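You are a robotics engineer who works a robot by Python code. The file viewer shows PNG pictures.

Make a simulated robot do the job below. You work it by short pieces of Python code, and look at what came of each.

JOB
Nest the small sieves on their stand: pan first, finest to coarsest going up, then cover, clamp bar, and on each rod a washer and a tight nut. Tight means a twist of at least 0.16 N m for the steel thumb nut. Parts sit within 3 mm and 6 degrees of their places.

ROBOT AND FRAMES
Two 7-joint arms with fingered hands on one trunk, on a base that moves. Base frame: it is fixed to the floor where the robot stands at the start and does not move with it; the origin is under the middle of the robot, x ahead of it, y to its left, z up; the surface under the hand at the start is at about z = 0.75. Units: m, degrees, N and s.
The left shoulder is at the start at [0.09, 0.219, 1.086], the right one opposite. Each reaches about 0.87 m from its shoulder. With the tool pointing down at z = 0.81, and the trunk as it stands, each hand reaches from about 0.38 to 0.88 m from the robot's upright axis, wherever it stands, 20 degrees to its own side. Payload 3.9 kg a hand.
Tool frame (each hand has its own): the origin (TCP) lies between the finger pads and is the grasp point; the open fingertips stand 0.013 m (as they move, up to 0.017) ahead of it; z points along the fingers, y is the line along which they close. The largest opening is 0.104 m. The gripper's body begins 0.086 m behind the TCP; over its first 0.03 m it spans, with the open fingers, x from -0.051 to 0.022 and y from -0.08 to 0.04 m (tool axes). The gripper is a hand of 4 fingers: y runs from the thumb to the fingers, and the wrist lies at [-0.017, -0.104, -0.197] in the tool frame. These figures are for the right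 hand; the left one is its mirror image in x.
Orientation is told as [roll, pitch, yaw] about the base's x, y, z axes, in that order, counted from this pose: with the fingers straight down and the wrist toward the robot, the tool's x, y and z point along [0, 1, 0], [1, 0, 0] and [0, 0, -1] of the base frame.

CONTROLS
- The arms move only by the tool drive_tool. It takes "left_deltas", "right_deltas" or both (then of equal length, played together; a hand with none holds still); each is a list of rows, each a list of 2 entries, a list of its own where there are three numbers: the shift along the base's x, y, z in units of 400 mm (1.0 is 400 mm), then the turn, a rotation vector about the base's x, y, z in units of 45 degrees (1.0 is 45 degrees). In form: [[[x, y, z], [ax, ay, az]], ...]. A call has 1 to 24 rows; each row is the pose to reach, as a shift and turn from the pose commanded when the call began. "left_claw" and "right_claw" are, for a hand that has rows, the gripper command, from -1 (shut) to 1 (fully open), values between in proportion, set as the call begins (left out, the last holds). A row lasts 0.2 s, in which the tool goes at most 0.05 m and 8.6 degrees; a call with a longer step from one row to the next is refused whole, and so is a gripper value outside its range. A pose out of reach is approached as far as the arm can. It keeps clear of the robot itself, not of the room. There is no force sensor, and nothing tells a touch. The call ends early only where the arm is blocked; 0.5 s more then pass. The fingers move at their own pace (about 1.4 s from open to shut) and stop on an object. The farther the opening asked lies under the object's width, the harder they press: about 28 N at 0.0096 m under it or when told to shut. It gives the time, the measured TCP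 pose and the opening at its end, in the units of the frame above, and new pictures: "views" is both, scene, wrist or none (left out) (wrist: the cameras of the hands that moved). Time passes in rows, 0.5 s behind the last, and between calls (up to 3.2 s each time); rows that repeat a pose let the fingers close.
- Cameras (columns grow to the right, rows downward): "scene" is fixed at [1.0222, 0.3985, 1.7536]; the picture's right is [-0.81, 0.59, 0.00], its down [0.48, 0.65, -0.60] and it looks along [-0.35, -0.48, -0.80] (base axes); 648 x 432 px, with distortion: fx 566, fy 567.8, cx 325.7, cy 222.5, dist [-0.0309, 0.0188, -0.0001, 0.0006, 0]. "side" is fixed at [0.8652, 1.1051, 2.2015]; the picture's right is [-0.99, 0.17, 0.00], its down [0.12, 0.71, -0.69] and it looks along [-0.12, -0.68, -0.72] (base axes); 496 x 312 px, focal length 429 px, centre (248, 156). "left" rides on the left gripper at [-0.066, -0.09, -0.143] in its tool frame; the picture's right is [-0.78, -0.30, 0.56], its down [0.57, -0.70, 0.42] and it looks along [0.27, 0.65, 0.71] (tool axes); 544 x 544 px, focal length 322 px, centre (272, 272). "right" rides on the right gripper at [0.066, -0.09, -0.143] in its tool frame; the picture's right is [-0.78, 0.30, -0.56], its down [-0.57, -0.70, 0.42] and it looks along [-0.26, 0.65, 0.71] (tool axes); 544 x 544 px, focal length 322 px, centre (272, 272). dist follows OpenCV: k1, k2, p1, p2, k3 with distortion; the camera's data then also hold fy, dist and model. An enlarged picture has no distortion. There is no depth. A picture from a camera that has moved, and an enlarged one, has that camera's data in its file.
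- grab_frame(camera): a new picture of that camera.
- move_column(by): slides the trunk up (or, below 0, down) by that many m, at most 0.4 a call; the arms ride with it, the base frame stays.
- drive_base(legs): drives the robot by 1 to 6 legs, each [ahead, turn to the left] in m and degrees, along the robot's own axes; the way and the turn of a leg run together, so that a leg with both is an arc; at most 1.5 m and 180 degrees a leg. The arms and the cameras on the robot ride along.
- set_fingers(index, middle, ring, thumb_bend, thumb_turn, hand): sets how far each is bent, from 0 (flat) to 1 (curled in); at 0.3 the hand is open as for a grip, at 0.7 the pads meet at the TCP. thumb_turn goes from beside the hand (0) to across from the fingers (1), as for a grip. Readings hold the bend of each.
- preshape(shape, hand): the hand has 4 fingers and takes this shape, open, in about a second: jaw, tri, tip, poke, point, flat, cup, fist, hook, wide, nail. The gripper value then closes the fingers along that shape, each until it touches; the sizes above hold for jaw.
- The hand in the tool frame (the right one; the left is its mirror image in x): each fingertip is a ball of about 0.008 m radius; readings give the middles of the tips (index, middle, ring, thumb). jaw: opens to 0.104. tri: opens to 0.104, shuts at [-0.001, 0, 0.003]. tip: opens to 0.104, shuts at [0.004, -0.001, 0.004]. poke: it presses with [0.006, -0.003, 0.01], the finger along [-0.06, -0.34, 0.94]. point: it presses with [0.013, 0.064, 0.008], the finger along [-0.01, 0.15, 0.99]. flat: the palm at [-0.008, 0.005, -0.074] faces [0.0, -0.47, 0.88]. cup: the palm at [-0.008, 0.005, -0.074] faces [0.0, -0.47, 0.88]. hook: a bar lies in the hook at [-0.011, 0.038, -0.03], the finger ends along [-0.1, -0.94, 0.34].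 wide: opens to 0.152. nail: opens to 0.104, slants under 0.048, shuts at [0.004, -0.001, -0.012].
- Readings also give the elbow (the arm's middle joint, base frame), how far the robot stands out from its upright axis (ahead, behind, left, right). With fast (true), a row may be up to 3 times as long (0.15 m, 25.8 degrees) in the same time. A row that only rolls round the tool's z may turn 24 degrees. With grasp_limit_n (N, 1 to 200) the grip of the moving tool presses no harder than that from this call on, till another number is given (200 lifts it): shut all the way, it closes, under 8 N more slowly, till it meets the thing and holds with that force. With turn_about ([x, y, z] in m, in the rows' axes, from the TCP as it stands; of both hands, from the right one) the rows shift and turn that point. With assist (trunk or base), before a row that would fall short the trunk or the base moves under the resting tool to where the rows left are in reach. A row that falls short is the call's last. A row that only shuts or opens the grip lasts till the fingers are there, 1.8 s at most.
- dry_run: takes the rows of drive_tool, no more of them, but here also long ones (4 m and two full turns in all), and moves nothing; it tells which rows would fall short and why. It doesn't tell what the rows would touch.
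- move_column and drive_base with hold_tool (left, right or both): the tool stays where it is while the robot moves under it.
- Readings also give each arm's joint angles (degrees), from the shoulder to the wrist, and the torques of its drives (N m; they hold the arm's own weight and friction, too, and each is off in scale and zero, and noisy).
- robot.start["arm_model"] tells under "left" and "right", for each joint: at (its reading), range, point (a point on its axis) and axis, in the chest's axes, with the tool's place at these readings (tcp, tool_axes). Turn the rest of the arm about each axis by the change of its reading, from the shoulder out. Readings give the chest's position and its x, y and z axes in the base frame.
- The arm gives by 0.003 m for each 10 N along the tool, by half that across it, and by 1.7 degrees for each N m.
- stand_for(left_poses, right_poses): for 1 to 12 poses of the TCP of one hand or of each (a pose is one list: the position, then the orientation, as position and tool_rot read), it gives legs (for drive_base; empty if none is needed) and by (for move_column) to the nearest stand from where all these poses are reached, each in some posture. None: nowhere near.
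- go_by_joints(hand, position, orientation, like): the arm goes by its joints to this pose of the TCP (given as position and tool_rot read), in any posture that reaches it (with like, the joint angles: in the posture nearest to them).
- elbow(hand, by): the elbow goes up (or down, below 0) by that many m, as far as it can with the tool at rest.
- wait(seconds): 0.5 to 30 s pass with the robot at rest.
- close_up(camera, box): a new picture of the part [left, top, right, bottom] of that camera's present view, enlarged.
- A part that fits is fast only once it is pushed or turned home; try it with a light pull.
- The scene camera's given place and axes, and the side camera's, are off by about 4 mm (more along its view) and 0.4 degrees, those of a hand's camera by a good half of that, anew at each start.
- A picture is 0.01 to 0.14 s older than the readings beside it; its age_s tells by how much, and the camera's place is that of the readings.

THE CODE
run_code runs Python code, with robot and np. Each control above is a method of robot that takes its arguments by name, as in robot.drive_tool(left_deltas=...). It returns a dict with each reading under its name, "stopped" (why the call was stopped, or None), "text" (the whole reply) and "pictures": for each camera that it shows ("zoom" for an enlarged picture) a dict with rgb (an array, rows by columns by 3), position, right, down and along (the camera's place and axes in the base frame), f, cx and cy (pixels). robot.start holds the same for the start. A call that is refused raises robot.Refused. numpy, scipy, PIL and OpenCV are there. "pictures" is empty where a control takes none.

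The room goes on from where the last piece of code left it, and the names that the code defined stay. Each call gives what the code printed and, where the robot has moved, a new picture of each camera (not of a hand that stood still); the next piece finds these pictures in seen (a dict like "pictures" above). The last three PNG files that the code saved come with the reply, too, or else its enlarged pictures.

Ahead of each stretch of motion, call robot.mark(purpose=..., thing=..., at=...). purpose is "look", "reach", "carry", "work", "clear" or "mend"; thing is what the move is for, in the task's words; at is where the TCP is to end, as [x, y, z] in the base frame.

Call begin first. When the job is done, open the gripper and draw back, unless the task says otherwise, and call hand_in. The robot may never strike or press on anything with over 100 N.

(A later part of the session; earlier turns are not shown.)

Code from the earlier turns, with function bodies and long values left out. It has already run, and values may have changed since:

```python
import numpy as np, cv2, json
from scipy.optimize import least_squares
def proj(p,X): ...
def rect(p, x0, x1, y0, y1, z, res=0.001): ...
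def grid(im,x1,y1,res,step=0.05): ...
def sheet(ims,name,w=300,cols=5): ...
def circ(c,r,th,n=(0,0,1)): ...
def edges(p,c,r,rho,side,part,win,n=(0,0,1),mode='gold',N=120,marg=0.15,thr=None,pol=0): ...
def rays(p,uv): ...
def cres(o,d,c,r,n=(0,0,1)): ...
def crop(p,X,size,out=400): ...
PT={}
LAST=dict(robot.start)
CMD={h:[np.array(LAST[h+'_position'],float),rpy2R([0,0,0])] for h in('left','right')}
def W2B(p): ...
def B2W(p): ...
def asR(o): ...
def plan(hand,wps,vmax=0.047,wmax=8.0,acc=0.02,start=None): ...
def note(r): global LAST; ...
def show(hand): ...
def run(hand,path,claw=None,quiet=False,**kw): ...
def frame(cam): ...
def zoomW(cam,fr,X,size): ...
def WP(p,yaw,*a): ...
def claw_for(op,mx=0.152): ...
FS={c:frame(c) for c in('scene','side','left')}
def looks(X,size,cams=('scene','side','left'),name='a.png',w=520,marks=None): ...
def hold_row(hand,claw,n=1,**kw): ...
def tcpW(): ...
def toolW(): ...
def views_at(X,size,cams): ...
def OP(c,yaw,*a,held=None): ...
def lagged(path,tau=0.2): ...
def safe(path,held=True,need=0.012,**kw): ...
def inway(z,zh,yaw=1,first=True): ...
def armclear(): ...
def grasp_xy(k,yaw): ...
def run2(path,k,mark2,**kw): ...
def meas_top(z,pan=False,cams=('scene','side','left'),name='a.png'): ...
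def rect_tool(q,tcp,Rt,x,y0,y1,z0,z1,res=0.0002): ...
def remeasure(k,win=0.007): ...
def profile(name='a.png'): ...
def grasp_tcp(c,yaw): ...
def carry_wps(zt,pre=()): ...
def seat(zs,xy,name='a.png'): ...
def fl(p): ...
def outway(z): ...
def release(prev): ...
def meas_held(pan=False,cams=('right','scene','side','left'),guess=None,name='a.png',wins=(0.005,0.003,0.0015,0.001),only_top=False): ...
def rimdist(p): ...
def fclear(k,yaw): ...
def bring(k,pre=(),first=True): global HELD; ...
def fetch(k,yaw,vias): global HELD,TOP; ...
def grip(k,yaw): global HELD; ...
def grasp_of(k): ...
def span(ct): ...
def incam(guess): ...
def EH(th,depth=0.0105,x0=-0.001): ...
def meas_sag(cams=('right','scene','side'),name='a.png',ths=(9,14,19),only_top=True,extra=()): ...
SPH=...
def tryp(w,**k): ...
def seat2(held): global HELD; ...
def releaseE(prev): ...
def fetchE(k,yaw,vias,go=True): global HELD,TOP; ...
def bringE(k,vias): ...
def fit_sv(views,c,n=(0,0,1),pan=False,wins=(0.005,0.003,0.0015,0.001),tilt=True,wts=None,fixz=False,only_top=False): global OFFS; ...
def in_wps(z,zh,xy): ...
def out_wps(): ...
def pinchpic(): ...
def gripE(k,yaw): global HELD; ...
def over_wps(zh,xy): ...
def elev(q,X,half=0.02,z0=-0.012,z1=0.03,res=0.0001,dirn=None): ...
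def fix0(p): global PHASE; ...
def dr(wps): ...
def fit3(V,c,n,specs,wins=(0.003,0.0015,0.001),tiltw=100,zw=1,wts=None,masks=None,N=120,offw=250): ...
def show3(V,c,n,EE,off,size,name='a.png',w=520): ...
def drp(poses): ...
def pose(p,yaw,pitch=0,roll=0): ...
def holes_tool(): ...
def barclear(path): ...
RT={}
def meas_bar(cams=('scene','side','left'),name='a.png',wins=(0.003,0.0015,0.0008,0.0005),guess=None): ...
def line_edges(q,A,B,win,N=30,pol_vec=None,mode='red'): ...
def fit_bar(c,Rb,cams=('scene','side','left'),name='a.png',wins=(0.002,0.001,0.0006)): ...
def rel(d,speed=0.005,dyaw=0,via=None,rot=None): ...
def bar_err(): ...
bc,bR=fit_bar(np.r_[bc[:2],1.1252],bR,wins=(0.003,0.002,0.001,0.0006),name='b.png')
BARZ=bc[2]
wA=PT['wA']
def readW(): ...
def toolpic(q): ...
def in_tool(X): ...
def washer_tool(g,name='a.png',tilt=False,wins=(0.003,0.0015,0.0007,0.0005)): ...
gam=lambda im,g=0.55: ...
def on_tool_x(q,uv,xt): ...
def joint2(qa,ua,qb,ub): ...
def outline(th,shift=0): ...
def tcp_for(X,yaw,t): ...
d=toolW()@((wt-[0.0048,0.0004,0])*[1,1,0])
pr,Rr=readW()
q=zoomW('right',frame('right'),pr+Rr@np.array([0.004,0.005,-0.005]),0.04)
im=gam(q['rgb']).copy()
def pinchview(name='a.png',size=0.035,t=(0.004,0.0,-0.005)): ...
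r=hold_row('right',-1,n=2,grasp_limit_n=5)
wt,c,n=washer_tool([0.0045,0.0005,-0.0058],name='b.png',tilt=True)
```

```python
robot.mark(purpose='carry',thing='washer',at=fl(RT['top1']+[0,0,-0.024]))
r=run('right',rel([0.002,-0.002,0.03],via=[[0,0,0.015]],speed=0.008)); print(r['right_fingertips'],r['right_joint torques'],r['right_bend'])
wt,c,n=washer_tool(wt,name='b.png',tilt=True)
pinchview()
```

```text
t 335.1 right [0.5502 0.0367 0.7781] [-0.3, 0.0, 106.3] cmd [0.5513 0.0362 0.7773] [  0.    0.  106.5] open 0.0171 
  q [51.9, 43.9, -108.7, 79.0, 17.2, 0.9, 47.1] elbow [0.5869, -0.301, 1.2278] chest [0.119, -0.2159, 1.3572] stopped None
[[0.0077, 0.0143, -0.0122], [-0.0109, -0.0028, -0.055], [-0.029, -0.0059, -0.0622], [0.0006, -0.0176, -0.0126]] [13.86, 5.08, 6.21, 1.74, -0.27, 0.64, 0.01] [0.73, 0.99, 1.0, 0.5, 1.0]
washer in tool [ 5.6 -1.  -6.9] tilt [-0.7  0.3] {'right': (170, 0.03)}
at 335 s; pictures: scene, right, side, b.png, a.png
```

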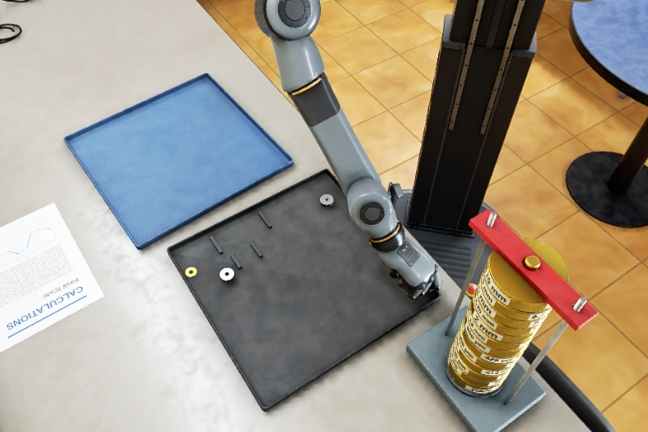

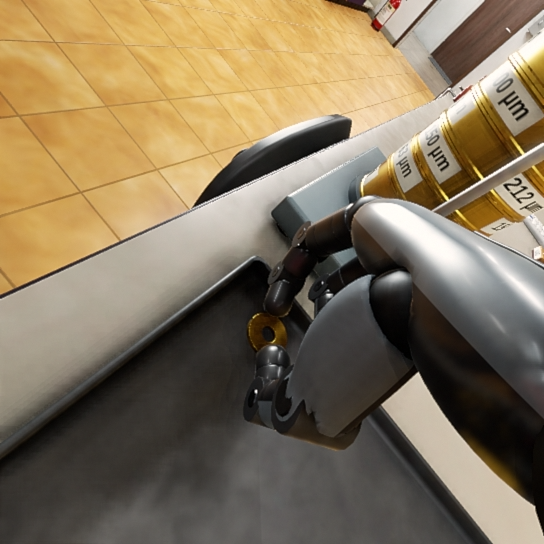

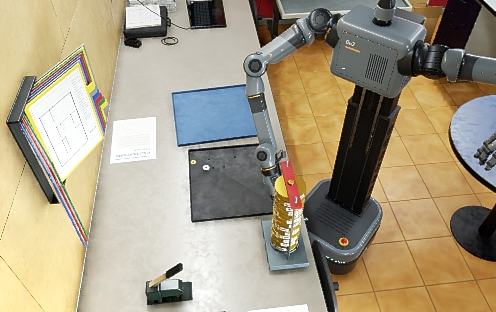

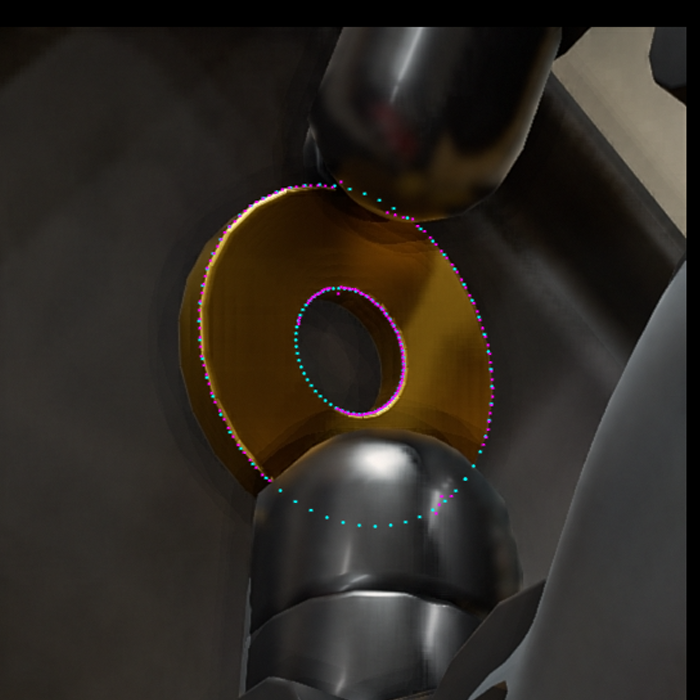

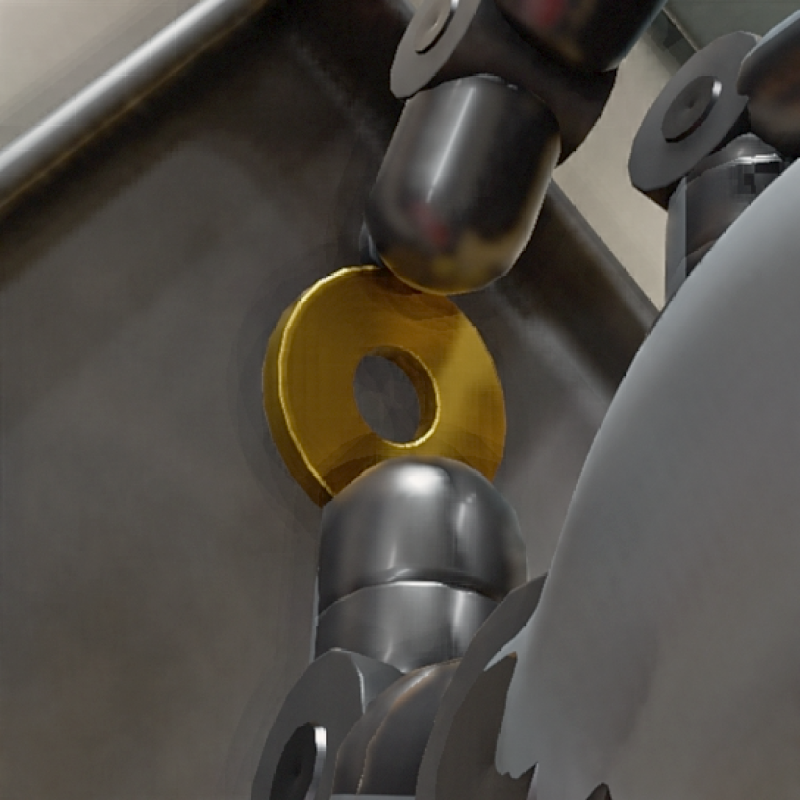

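```python
HW=np.array([0.0052,-0.0015,-0.0065])
def WT(X,yaw,*a,t=None): return WP(tcp_for(X,yaw,HW if t is None else t),yaw,*a)
T1=RT['top1']; p=tcpW()
SPH_tri=SPH.copy()
SPH=np.vstack([[[0.008,0.015,-0.012,0.009],[0.012,0.033,-0.015,0.011],[0.014,0.047,-0.036,0.012],[0.0,-0.018,-0.012,0.01],[0,-0.045,-0.022,0.014],[-0.011,0.04,-0.045,0.012]],SPH_tri[3:13],SPH_tri[14:]])
wps=[WP([0.556,0.025,0.86],98,0.04,0.035),WP([0.585,0.04,1.08],58,0.06,0.04),WT([0.578,0.075,1.185],36,0.04,0.04),WT([T1[0],T1[1],1.178],25,0.012,0.03),WT([T1[0],T1[1],T1[2]+0.010],25,0,0.01)]
path=plan('right',wps)
def hclear(path):
    best=9
    for p,Rm in path+lagged(path):
        for s_ in SPH:
            X=B2W(p+Rm@s_[:3]); l=bR.T@(X-bc); dbar=np.linalg.norm(np.maximum(0,np.abs(l-[0,0,-0.006])-[0.098,0.018,0.006]))-s_[3]
            best=min(best,dbar)
    return round(best,4)
print('bar clearance',hclear(path)); safe(path,held=False,need=0.003)
r=run('right',path); print(r['right_fingertips'],r['right_opening'])
V=looks(T1+[0,0,0.004],0.03,('scene','side','right','left'),w=640)
```

```text
bar clearance 0.0299
17 rows; clear (0.0093, 'top1', 16, 3) (0.0095, 'top1', 20, 0) every row is in reach
t 339.0 right [0.573  0.1495 1.1552] [-0.1, 0.0, 24.4] cmd [0.5717 0.15   1.1536] [ 0.   0.  24.5] open 0.0169 
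  q [86.9, 47.7, -87.5, 113.5, 53.4, -83.9, 107.0] elbow [0.6113, -0.2329, 1.4045] chest [0.1218, -0.2168, 1.3622] stopped None
[[0.0077, 0.0143, -0.0122], [-0.0109, -0.0028, -0.055], [-0.029, -0.0059, -0.0622], [-0.0002, -0.0172, -0.0146]] 0.0169
at 339 s; pictures: scene, right, side, a.png
```

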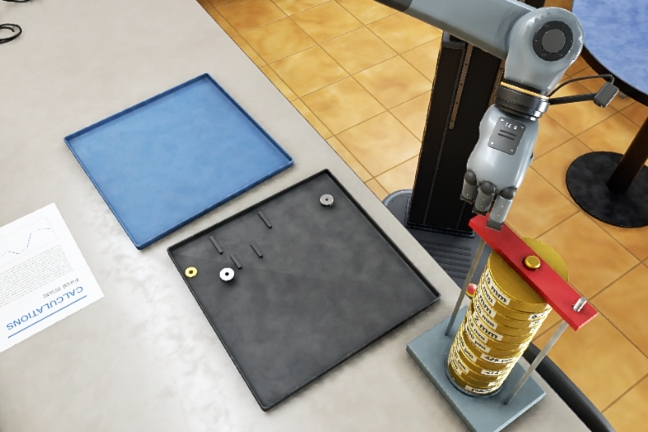

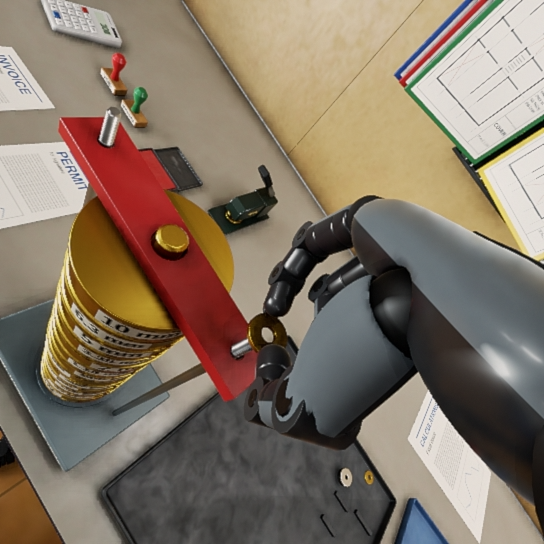

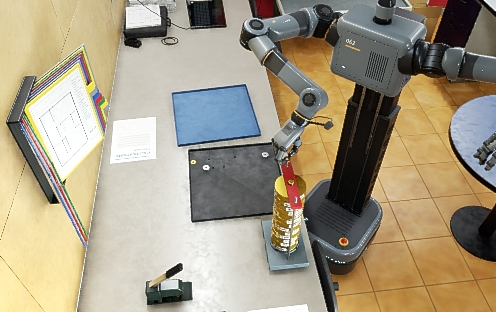

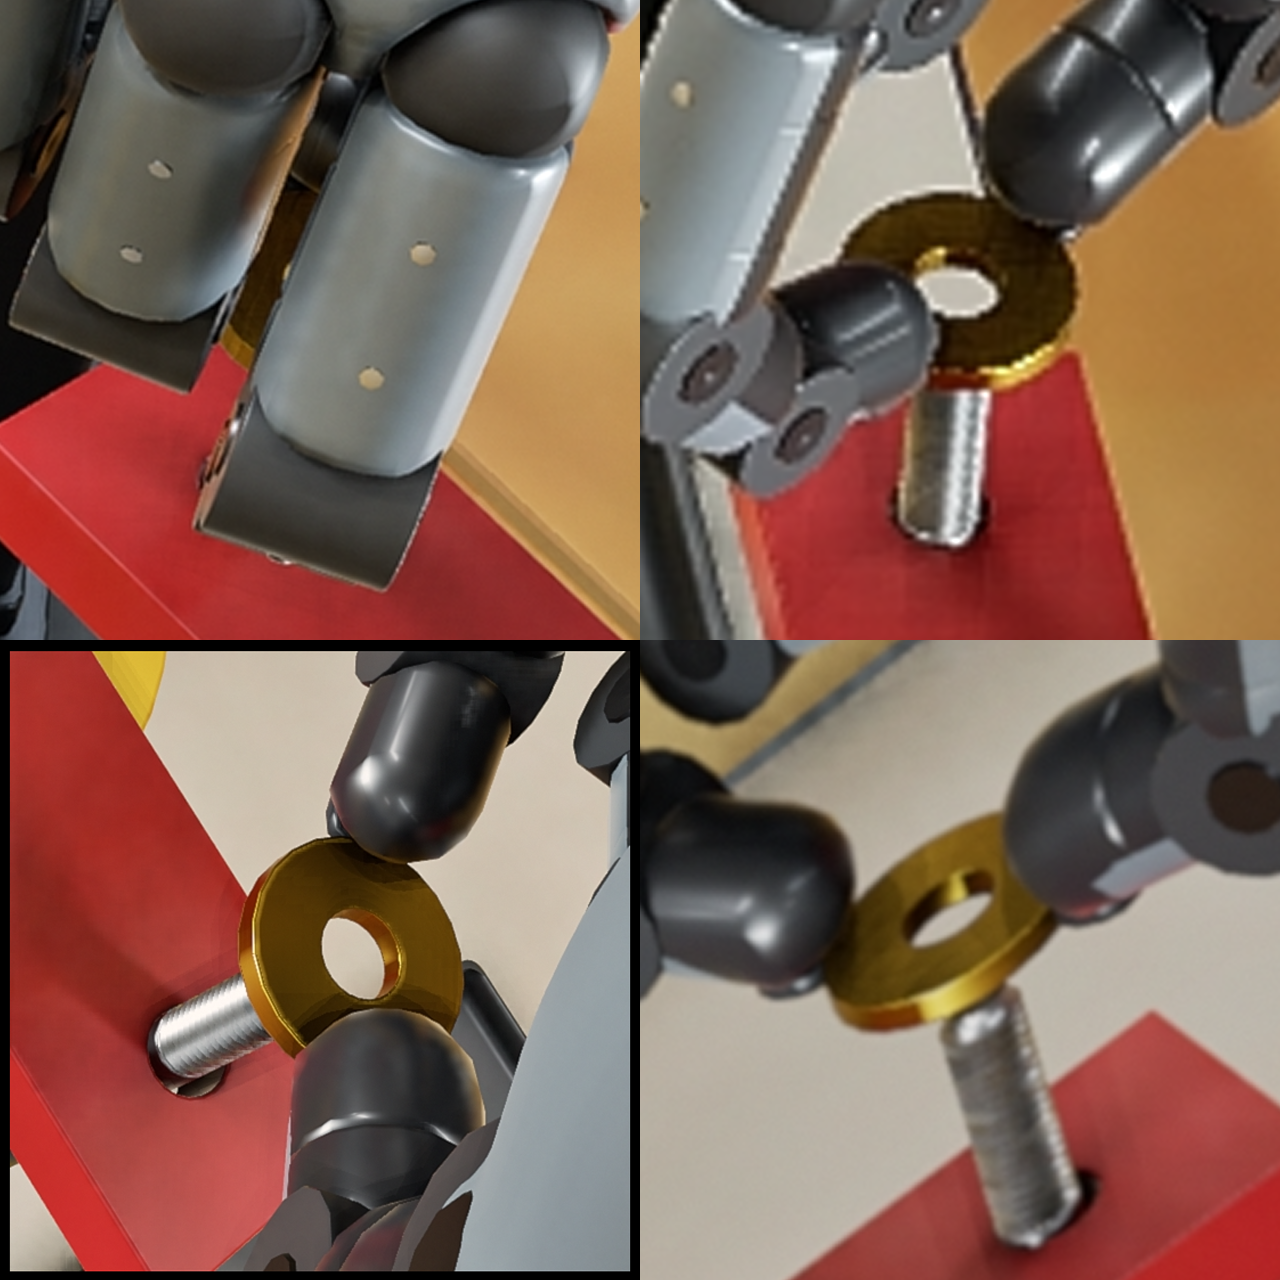

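```python
BARC,BARR=bc.copy(),bR.copy()
def static_segs(o,rod,zlo=1.128,zhi=1.147):
    """straight edges near that rod, as seen from o: (A,B,kind)"""
    s=1 if rod=='top2' else -1; a,b,h=0.0978,0.01783,0.0116; ol=BARR.T@(o-BARC); S=[]
    for sy in(1,-1):
        S.append(([s*0.05,sy*b,0],[s*(a-0.002),sy*b,0]))
        if ol[1]*sy>b+0.03: S.append(([s*0.06,sy*b,-h],[s*(a-0.002),sy*b,-h]))
    S.append(([s*a,-b+0.002,0],[s*a,b-0.002,0]))
    if ol[0]*s>a+0.03: S.append(([s*a,-b+0.002,-h],[s*a,b-0.002,-h]))
    S=[(BARC+BARR@np.array(g[0]),BARC+BARR@np.array(g[1])) for g in S]
    T=RT[rod]; v=(o-T)[:2]; v/=np.linalg.norm(v); m=np.array([-v[1],v[0]])*0.00395
    if zhi>zlo:
        for sg in(1,-1): S.append((np.r_[T[:2]+sg*m,zlo],np.r_[T[:2]+sg*m,zhi]))
    return S
def fit_on_rod(rod,c,specs,cams=('side','right','left'),name='a.png',wins=(0.0025,0.0015,0.0008,0.0005),size=0.04,n=(0,0,1),zlo=1.128,zhi=1.143,tiltw=100,w_=640,show=0.03,offs=None):
    c=np.array(c,float); n=np.array(n,float)/n[2]; V=views_at(c-[0,0,0.012],size,cams); ks=list(V)
    x=np.r_[c,n[:2]/20,np.zeros(3*len(ks))]
    if offs:
        for i,k in enumerate(ks): x[5+3*i:8+3*i]=offs.get(k,0)
    wts={'scene':1,'side':0.8,'left':0.7,'right':1.0}; ow=np.repeat([5000 if k in('scene','side') else 100 for k in ks],3)
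    N_=lambda x:np.array([x[3]*20,x[4]*20,1])/np.linalg.norm([x[3]*20,x[4]*20,1])
    for it,w in enumerate((wins[0],)+tuple(wins)):
        D=[]
        for i,k in enumerate(ks):
            q=V[k]; of=x[5+3*i:8+3*i]; nu=N_(x); S=static_segs(q['position']-of,rod,zlo,zhi)
            le=[line_edges(q,A+of,B+of,w*(1.3 if it==0 else 1) if k in('left','right') else min(w,0.0008),N=24) for A,B in S]
            ce=[edges(q,x[:3]+of+nu*dz,r_,0,sd,part,w,nu,mode=md,pol=pl,N=72) if it else np.zeros((0,2)) for r_,dz,part,sd,md,pl in specs]
            D.append((k,q,S,le,[rays(q,e) if len(e) else None for e in le],ce,[rays(q,e) if len(e) else None for e in ce]))
        def f(x,parts=False):
            R=[]; nu=N_(x); P={}
            for i,(k,q,S,le,dl,ce,dc) in enumerate(D):
                o=q['position']-x[5+3*i:8+3*i]; r1=[np.zeros(0)]; r2=[np.zeros(0)]
                for (A,B),d in zip(S,dl):
                    if d is None: continue
                    m=np.cross(d,B-A); m/=np.linalg.norm(m,axis=1)[:,None]; r1.append(m@(o-A))
                for sp_,d in zip(specs,dc):
                    if d is not None: r2.append(cres(o,d,x[:3]+nu*sp_[1],sp_[0],nu))
                r1=np.concatenate(r1)*1000; r2=np.concatenate(r2)*1000; R+=[r1*wts[k],r2*wts[k]]
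                if parts: P[k]=(len(r1),round(float(np.median(np.abs(r1))),2) if len(r1) else None,len(r2),round(float(np.median(np.abs(r2))),2) if len(r2) else None,np.round(x[5+3*i:8+3*i]*1000,1).tolist())
            if parts: return P
            r=np.concatenate(R); sc=max(0.12,w*150); r=np.sign(r)*sc*np.sqrt(np.log1p((r/sc)**2))
            return np.concatenate([r,(x[:3]-c)*10,(x[3:5]-n[:2]/20)*tiltw,x[5:]*ow])
        x=least_squares(f,x,x_scale=0.001,xtol=1e-10).x
    nu=N_(x); cc=x[:3].copy(); print('from rod top mm',np.round((cc-RT[rod])*1000,2),'tilt',np.round(np.degrees(nu[:2]),1),f(x,True))
    if name:
        ims=[]
        for i,(k,q,S,le,dl,ce,dc) in enumerate(D):
            im=q['rgb'].copy(); of=x[5+3*i:8+3*i]
            for e in le+ce:
                for u in e: cv2.circle(im,(int(u[0]*16),int(u[1]*16)),8,(255,0,255),-1,cv2.LINE_AA,4)
            for sp_ in specs:
                for u in proj(q,circ(cc+of+nu*sp_[1],sp_[0],np.linspace(0,2*np.pi,25),nu)[0]): cv2.circle(im,(int(u[0]*16),int(u[1]*16)),8,(0,255,255),-1,cv2.LINE_AA,4)
            ims.append(crop(dict(q,rgb=im),cc+of-[0,0,0.008],show,w_))
        sheet(ims,name,w_,2 if len(ims)==4 else len(ims))
    return cc,nu
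WSP=[(0.012,-0.0001,'far',1,'any',0),(0.0119,-0.0029,'near',1,'any',0),(0.0044,-0.0001,'near',-1,'any',0),(0.0044,-0.0029,'far',-1,'any',0)]
wc,wn=fit_on_rod('top1',T1+[0,0,0.0108],WSP)
```

```text
from rod top mm [ 0.61 -0.15  9.62] tilt [-0.   1.5] {'side': (136, 0.13, 127, 0.13, [0.0, 0.0, -0.0]), 'right': (111, 0.08, 116, 0.07, [-1.0, -1.0, 0.9]), 'left': (143, 0.1, 114, 0.11, [0.0, -0.2, -0.4])}
at 339 s; pictures: a.png
```

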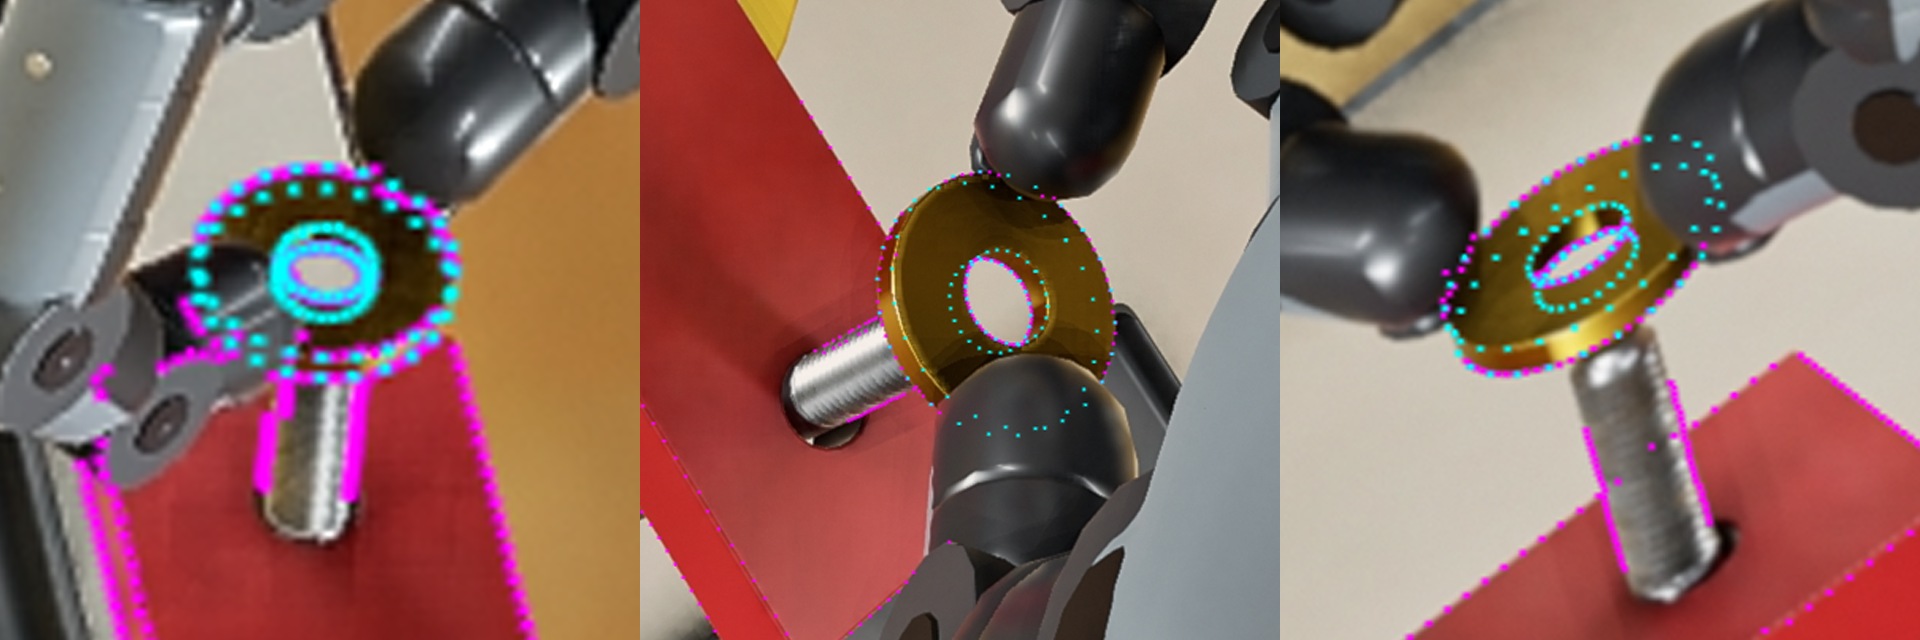

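```python
e=wc-T1
run('right',rel([-e[0],-e[1],-(e[2]-0.0037)],speed=0.003))
wc,wn=fit_on_rod('top1',T1+[0,0,0.0040],WSP,zhi=1.139)
```

```text
t 339.7 right [0.5706 0.151  1.1484] [-0.2, -0.1, 24.4] cmd [0.5711 0.1502 1.1477] [ 0.   0.  24.5] open 0.0169 
  q [86.3, 47.4, -87.9, 113.5, 52.6, -83.7, 107.3] elbow [0.6101, -0.2314, 1.4017] chest [0.1217, -0.2164, 1.3622] stopped None
from rod top mm [-0.16 -0.33  4.01] tilt [-0.1  1.4] {'side': (132, 0.12, 124, 0.13, [-0.0, 0.0, -0.0]), 'right': (105, 0.08, 116, 0.07, [-0.3, -2.1, 1.0]), 'left': (143, 0.09, 114, 0.14, [-0.1, -1.7, 0.3])}
at 340 s; pictures: scene, right, side, a.png
```

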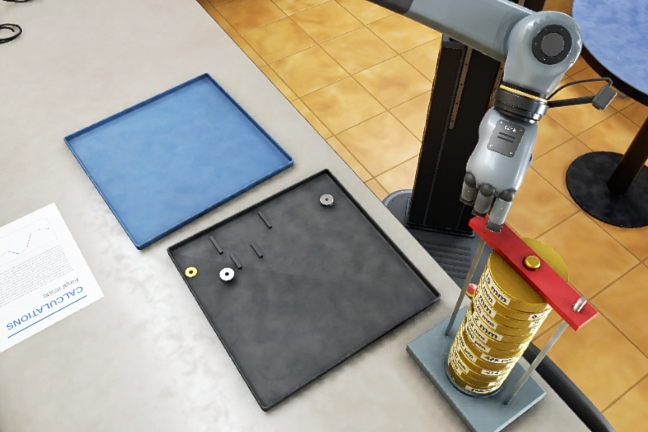

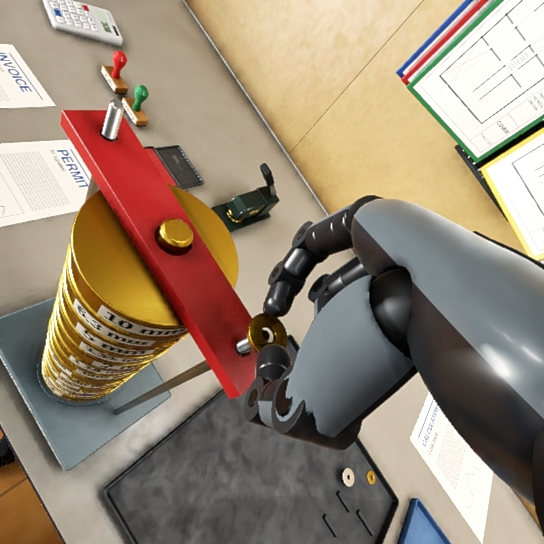

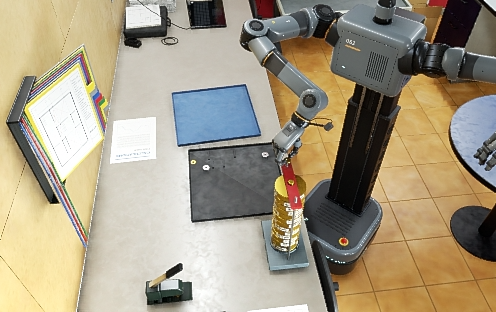

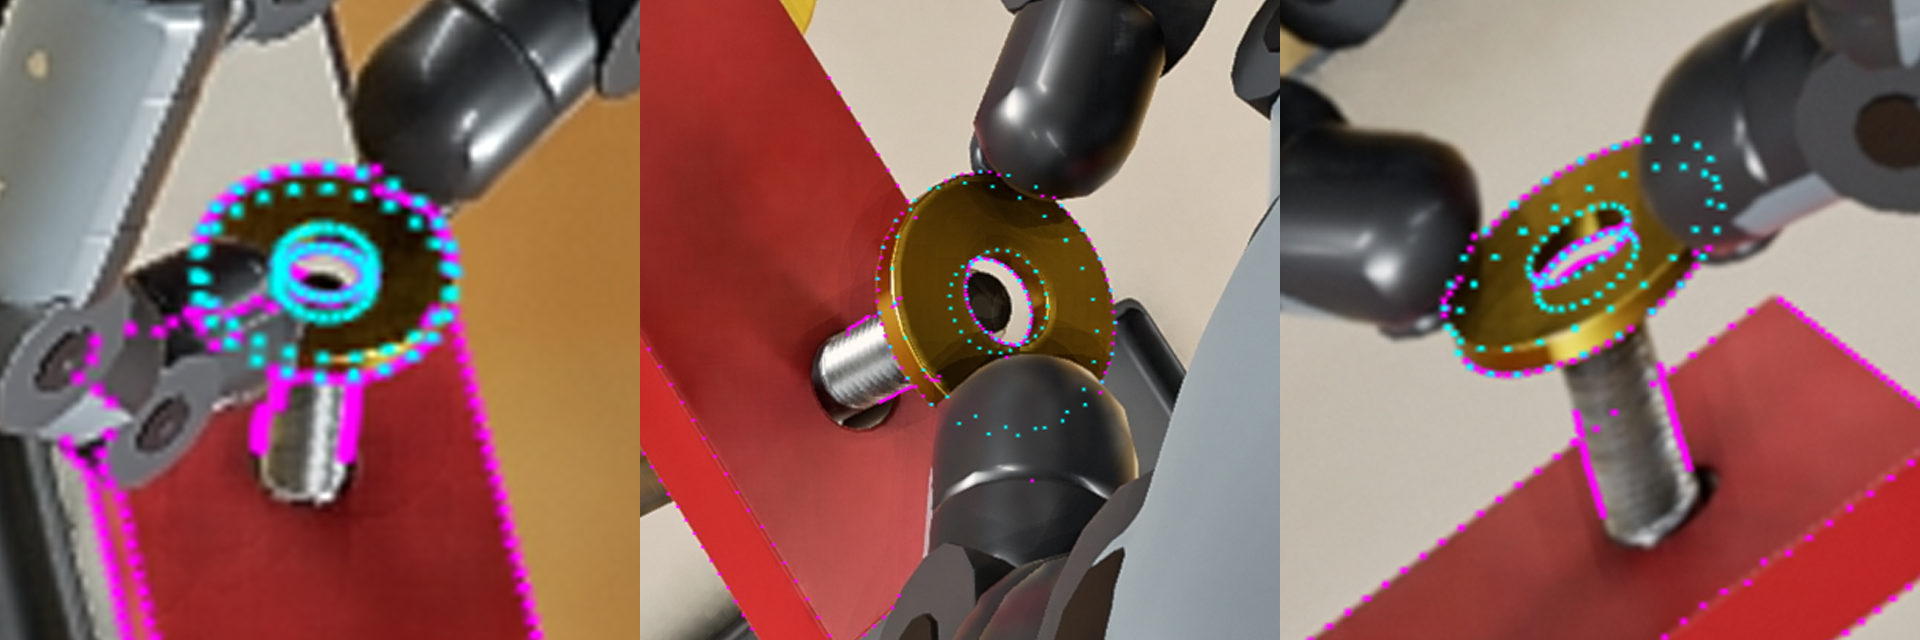

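```python
e=wc-T1
run('right',rel([-e[0],-e[1],-0.008],speed=0.003,via=[[-e[0],-e[1],-0.001]]))
WSP2=WSP[:2]
wc,wn=fit_on_rod('top1',T1+[0,0,e[2]-0.008],WSP2,zhi=1.132,name='b.png'); e=wc-T1
assert e[2]<-0.003 and np.degrees(np.linalg.norm(wn[:2]))<6
dz=BARZ+0.0042-wc[2]
r=run('right',rel([-e[0],-e[1],dz],speed=0.005,via=[[-e[0],-e[1],-0.002]])); print(r['right_joint torques'])
wc,wn=fit_on_rod('top1',np.r_[T1[:2],BARZ+0.0044],WSP2,zlo=1.136,zhi=1.147)
```

```text
t 340.6 right [0.5719 0.1508 1.1403] [-0.1, 0.0, 24.3] cmd [0.5712 0.1505 1.1397] [ 0.   0.  24.5] open 0.0152 
  q [85.6, 47.0, -88.3, 113.1, 51.7, -83.4, 107.7] elbow [0.6102, -0.2282, 1.3944] chest [0.1222, -0.2163, 1.3622] stopped None
from rod top mm [-0.67 -0.29 -4.36] tilt [-3.2 -0.9] {'side': (128, 0.17, 59, 0.09, [-0.0, 0.0, -0.0]), 'right': (105, 0.13, 36, 0.21, [0.6, -1.5, 0.7]), 'left': (139, 0.06, 51, 0.07, [-0.1, -0.9, 1.2])}
t 341.7 right [0.5723 0.1503 1.125 ] [-0.1, 0.0, 24.4] cmd [0.5719 0.1508 1.1238] [ 0.   0.  24.5] open 0.0151 
  q [84.2, 46.2, -89.4, 112.4, 49.8, -82.4, 108.4] elbow [0.6094, -0.2306, 1.3903] chest [0.1218, -0.2164, 1.3622] stopped None
[14.62, 3.39, 8.71, 1.03, -0.98, -0.11, -0.05]
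from rod top mm [  0.33  -0.62 -20.21] tilt [ 2.7 -3.1] {'side': (130, 0.16, 62, 0.61, [0.0, -0.0, -0.0]), 'right': (125, 0.06, 43, 0.11, [-0.6, -1.7, -0.3]), 'left': (121, 0.09, 40, 0.23, [1.7, -1.6, 0.1])}
at 342 s; pictures: scene, right, side, b.png, a.png
```

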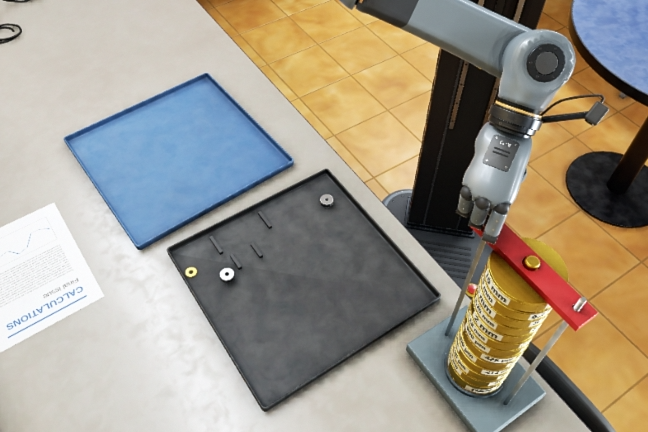

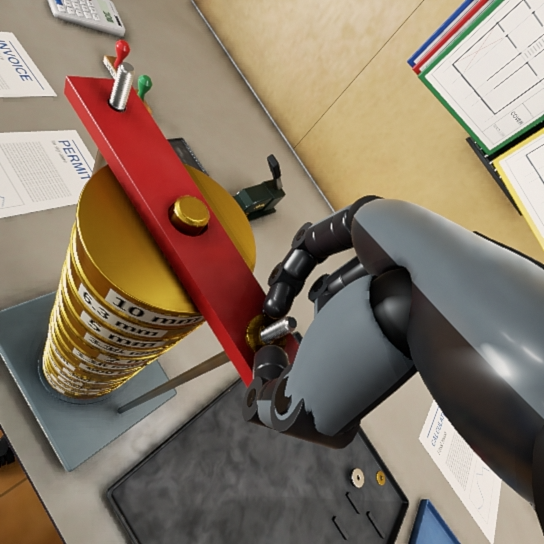

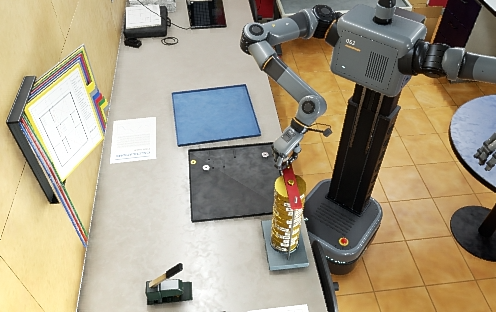

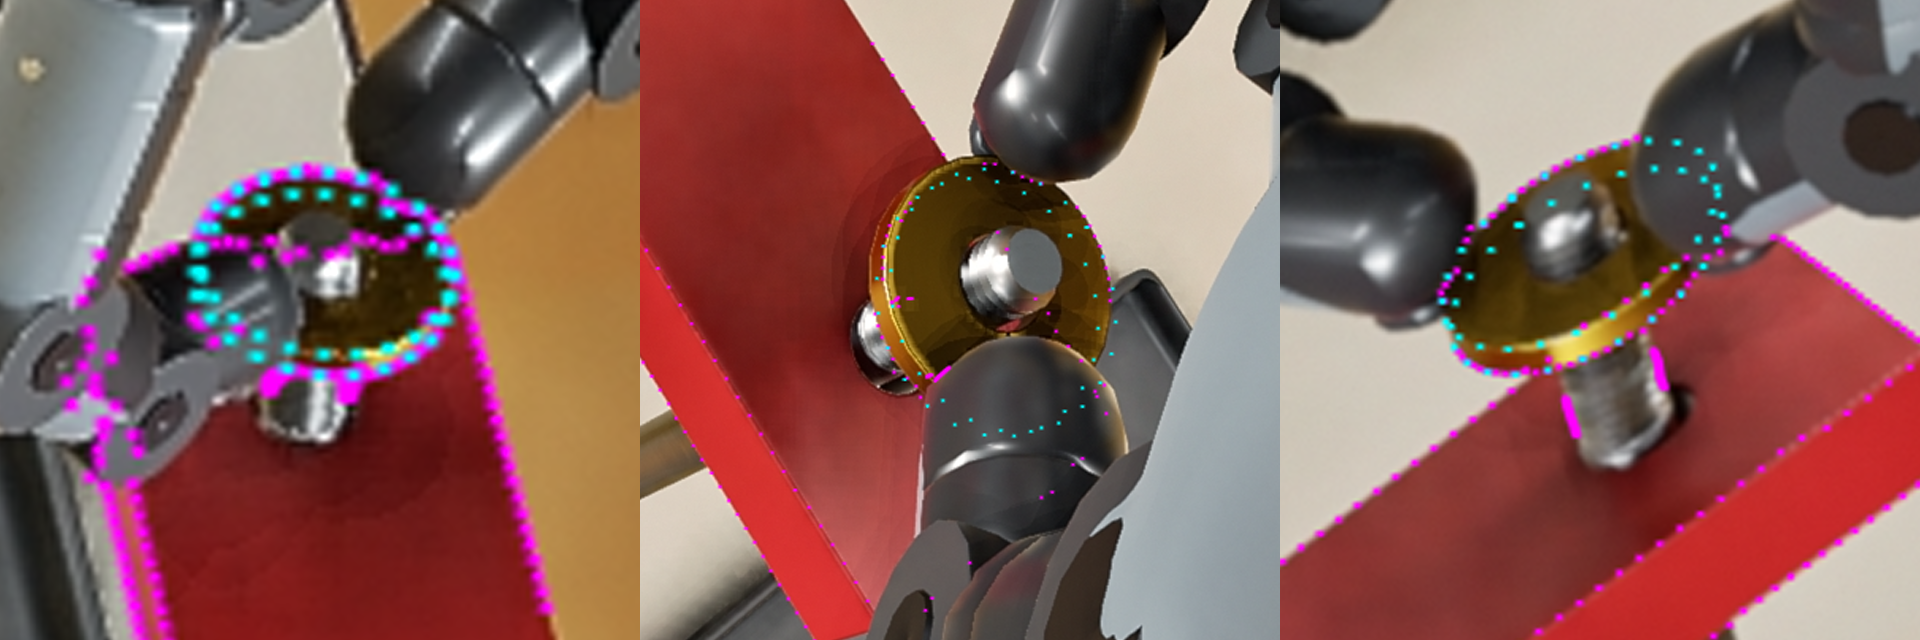

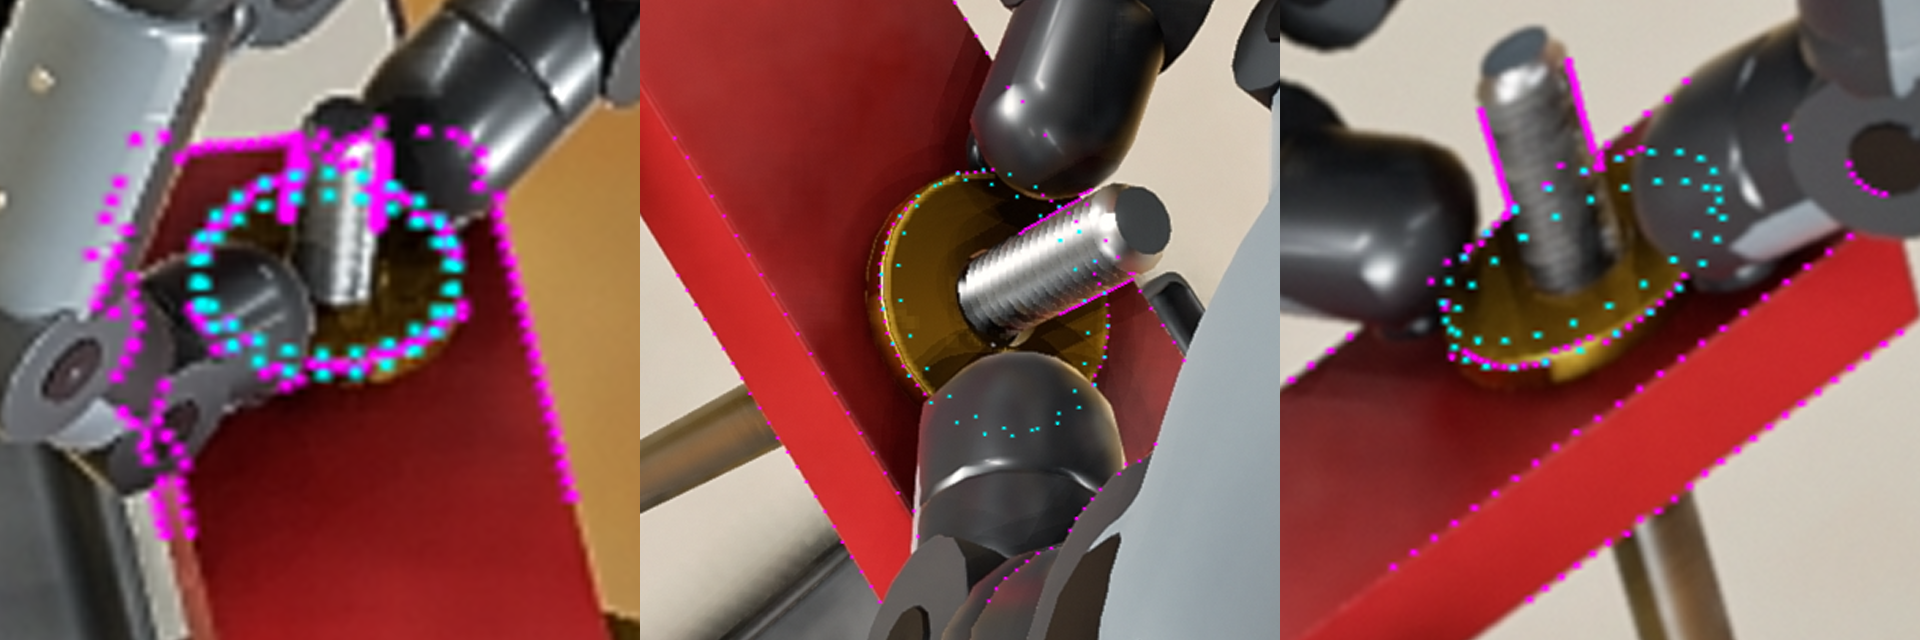

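```python
wB=PT['wB']; T2=RT['top2']
def outline2(W,th,op=0.034):
    u=np.array([np.cos(np.radians(th)),np.sin(np.radians(th))]); v=np.array([-u[1],u[0]]); W=W[:2]; s_=(op-0.034)/2
    P=lambda x,y:W+u*(y+0.0011)+v*(x-0.0048)
    return np.array([P(0.0005,0.016+s_),P(0.0165,0.016+s_),P(0.021,0.046+s_),P(0.004,0.048+s_)]),np.array([P(-0.009,-0.018-s_),P(0.009,-0.018-s_),P(0.012,-0.061-s_),P(-0.012,-0.061-s_)])
x0,x1,y0,y1,res=0.79,0.94,-0.35,-0.20,0.0002; ims=[]
for cam in('scene','side'):
    p_=zoomW(cam,FS[cam],np.array([0.865,-0.275,0.76]),0.08); p_=dict(p_,rgb=gam(p_['rgb']))
    im=grid(rect(p_,x0,x1,y0,y1,0.7635,res),x1,y1,res,0.02); px=lambda X:np.stack([(y1-X[:,1])/res,(x1-X[:,0])/res],1).round().astype(np.int32)
    cv2.circle(im,tuple(int(v) for v in px(wB[None])[0]),int(0.012/res),(0,255,255),1)
    for o in outline2(wB,80): cv2.polylines(im,[px(o)],True,(0,255,0),1)
    ims.append(im)
sheet(ims,'a.png',750,2)
G=tcp_for(wB,80,[0.0048,-0.001,0])
for dz in (0,0.04,0.08,0.12):
    print(dz,drp([pose([0.57,0.15,1.18],25),pose([0.7,0.0,1.15],50),pose([G[0],G[1],0.9+dz],80),pose([G[0],G[1],0.746+dz],80)]).split('\n')[0][:330])
    for yw in (25,45,60): print('    rod2',yw,drp([pose([0.6,0.2,1.2+dz],yw),pose([T2[0],T2[1],1.18+dz],yw),pose([T2[0],T2[1],1.125+dz],yw)]).split('\n')[0][:150])
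```

```text
0 right hand would fall short: row 4 (row 4: the arm is stretched; short by 0.093 m and 0.0 degrees; the last pose is in reach with the trunk moved by -0.2 m; with assist the robot looks for a place from which the rows are in reach)
    rod2 25 every row is in reach
    rod2 45 every row is in reach
    rod2 60 every row is in reach
0.04 right hand would fall short: row 4 (row 4: the arm is stretched; short by 0.053 m and 0.0 degrees; the last pose is in reach with the trunk moved by -0.05 m; with assist the robot looks for a place from which the rows are in reach)
    rod2 25 every row is in reach
    rod2 45 every row is in reach
    rod2 60 every row is in reach
0.08 right hand would fall short: row 4 (row 4: the arm is stretched; short by 0.016 m and 0.0 degrees; the last pose is in reach with the trunk moved by -0.15 m; with assist the robot looks for a place from which the rows are in reach)
    rod2 25 every row is in reach
    rod2 45 every row is in reach
    rod2 60 every row is in reach
0.12 every row is in reach
    rod2 25 every row is in reach
    rod2 45 every row is in reach
    rod2 60 every row is in reach
at 342 s; pictures: scene, side, a.png
```

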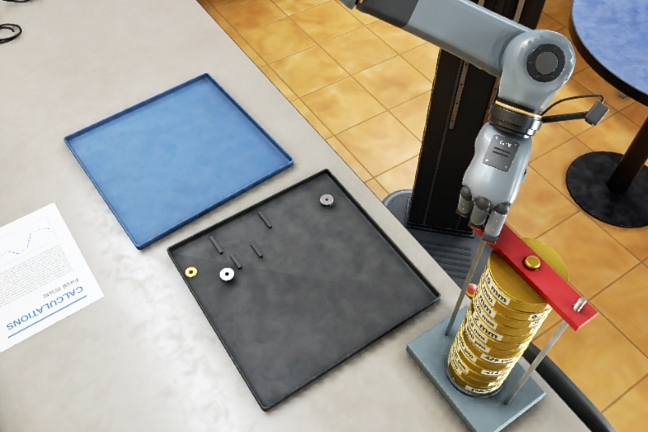

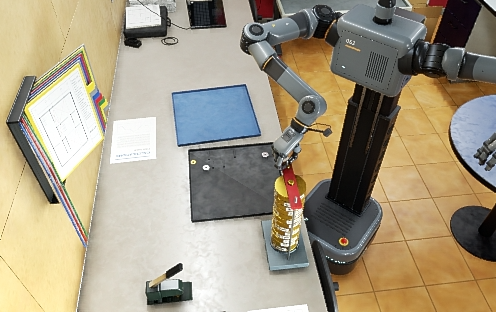

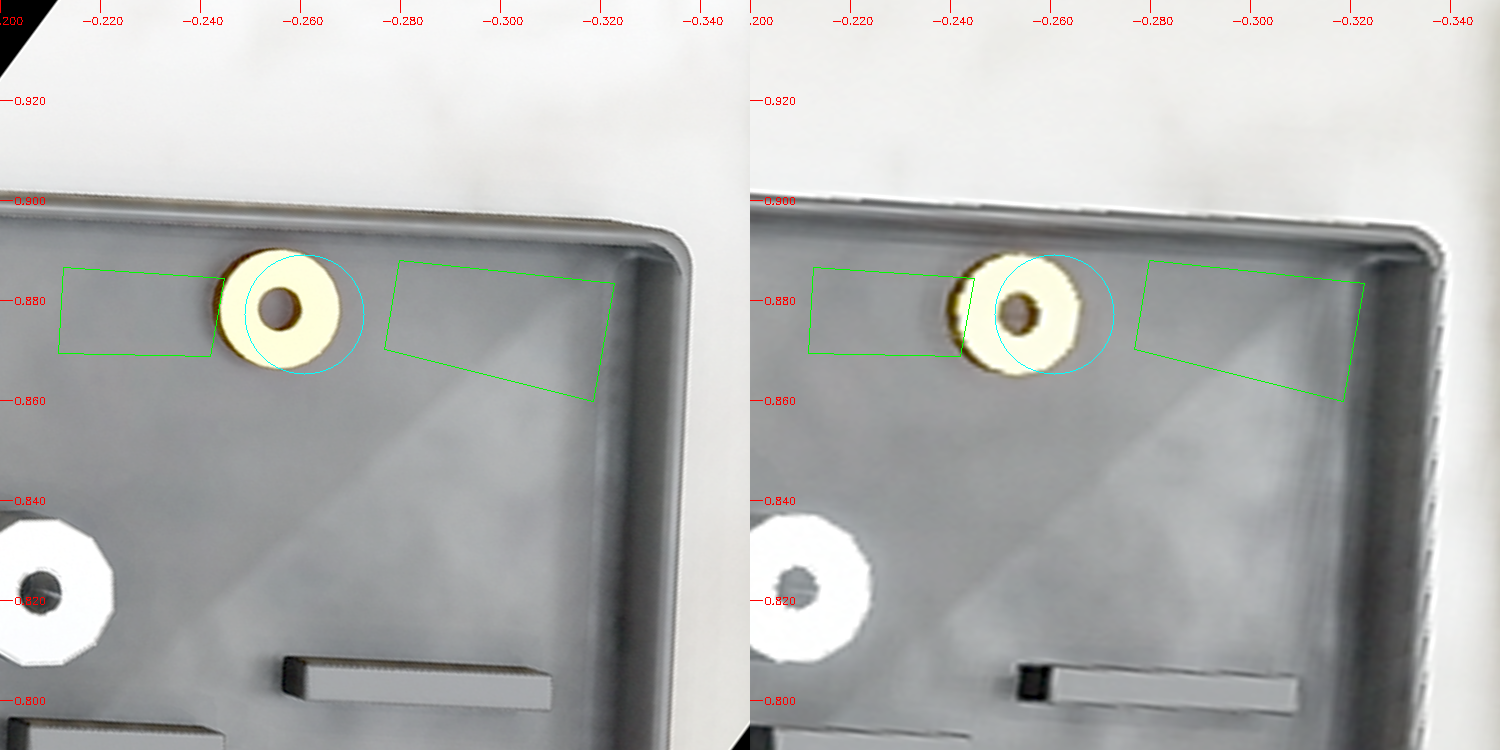

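```python
def column(by):
    r=note(robot.move_column(by=by))
    assert not r['stopped'],r['text']
    for h in CMD: CMD[h][0][2]+=by
    show('right'); print('left',r['left_position'],CMD['left'][0]); return r
p=tcpW(); CLW=claw_for(0.034,0.104)
robot.mark(purpose='clear',thing='washer',at=fl(p+[0,0,0.045]))
r=run('right',[(W2B(p+[0,0,0.001]),CMD['right'][1])]*2,claw=CLW); print(r['right_fingertips']); assert r['right_opening']>0.03
p=tcpW()
wps=[WP(p+[0,0,0.05],25,0.015,0.02),WP([0.70,0.02,1.16],48,0.08),WP([G[0]-0.01,G[1]+0.02,0.99],76,0.05),WP([G[0],G[1],0.915],80,0)]
path=plan('right',wps); print(hclear(path[1:])); safe(path,held=False,need=0.003)
robot.mark(purpose='reach',thing='washer',at=fl([G[0],G[1],0.75]))
run('right',path)
column(-0.14)
wt,c,n=washer_tool(in_tool(wB),name='b.png'); print(LAST['right_fingertips'],LAST['right_joint torques'])
V=looks(T1-[0,0,0.015],0.03,('scene','side'))
```

```text
t 343.1 right [0.5724 0.1501 1.1251] [-0.1, -0.1, 24.4] cmd [0.5719 0.1508 1.1248] [ 0.   0.  24.5] open 0.0343 
  q [84.2, 46.2, -89.3, 112.5, 49.8, -82.6, 108.4] elbow [0.6088, -0.2297, 1.3886] chest [0.1216, -0.2165, 1.3622] stopped None
[[0.0091, 0.0239, -0.0118], [-0.0105, -0.0036, -0.046], [-0.0299, -0.0075, -0.0541], [0.0009, -0.0261, -0.0128]]
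0.0174
17 rows; clear (0.0029, 'top1', 0, 3) (0.0029, 'top1', 1, 3) every row is in reach
Traceback (most recent call last):
  File "code125", line 11, in <module>
    path=plan('right',wps); print(hclear(path[1:])); safe(path,held=False,need=0.003)
                                                     ~~~~^^^^^^^^^^^^^^^^^^^^^^^^^^^^
  File "code30", line 10, in safe
    if min(a[0],b[0])<need or not c.startswith('every'): raise RuntimeError('path not safe')
                                                         ^^^^^^^^^^^^^^^^^^^^^^^^^^^^^^^^^^^
RuntimeError: path not safe
at 343 s; pictures: scene, right, side
```

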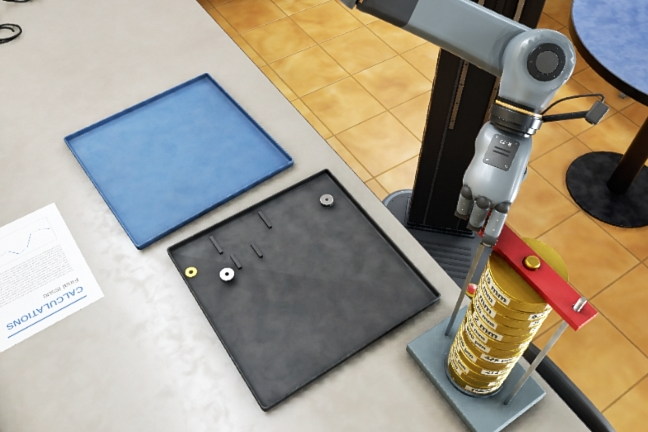

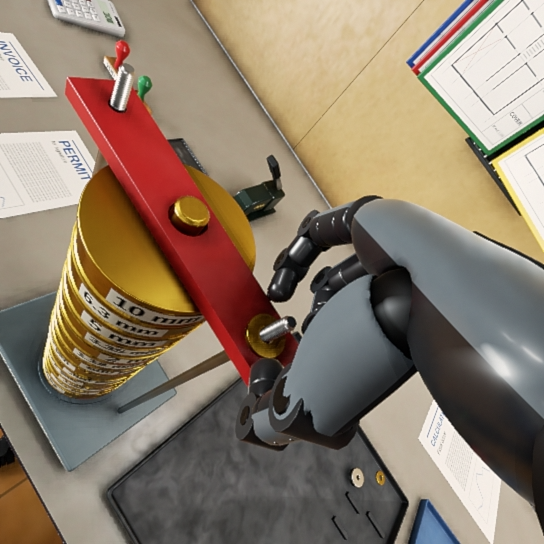

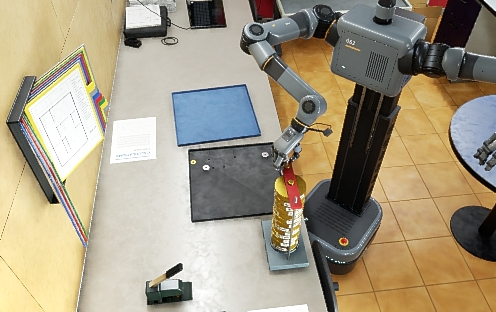

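```python
safe(path,held=False,need=0.002)
robot.mark(purpose='reach',thing='washer',at=fl([G[0],G[1],0.75]))
run('right',path)
column(-0.14)
wt,c,n=washer_tool(in_tool(wB),name='b.png'); print(LAST['right_fingertips'],LAST['right_joint torques'])
V=looks(T1-[0,0,0.015],0.03,('scene','side'))
```

```text
17 rows; clear (0.0029, 'top1', 0, 3) (0.0029, 'top1', 1, 3) every row is in reach
t 347.2 right [ 0.8832 -0.2716  0.9143] [-0.1, 0.0, 79.2] cmd [ 0.8834 -0.2703  0.915 ] [ 0.   0.  79.5] open 0.0343 
  q [39.4, 73.8, -66.6, 53.9, 142.1, -45.6, -79.3] elbow [0.5917, -0.4334, 1.305] chest [0.1216, -0.2161, 1.3615] stopped None
t 349.6 right [ 0.8815 -0.2724  0.7761] [-0.2, 0.0, 79.2] cmd [ 0.8834 -0.2703  0.775 ] [ 0.   0.  79.5] open 0.0343 
  q [39.0, 73.4, -66.1, 53.5, 141.8, -45.6, -79.4] elbow [0.5949, -0.4325, 1.1676] chest [0.1213, -0.2154, 1.2243] stopped None
left [0.0728, 0.4384, 1.2402] [0.0722 0.4385 1.2402]
washer in tool [ 4.9  2.8 20.3] tilt [0. 0.] {'right': (240, 0.02)}
[[0.0091, 0.0239, -0.0118], [-0.0105, -0.0036, -0.046], [-0.0299, -0.0075, -0.0541], [0.0009, -0.0261, -0.0128]] [11.59, 13.28, 6.64, -1.45, -0.02, 0.18, -0.05]
at 350 s; pictures: scene, right, left, side, b.png, a.png
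```

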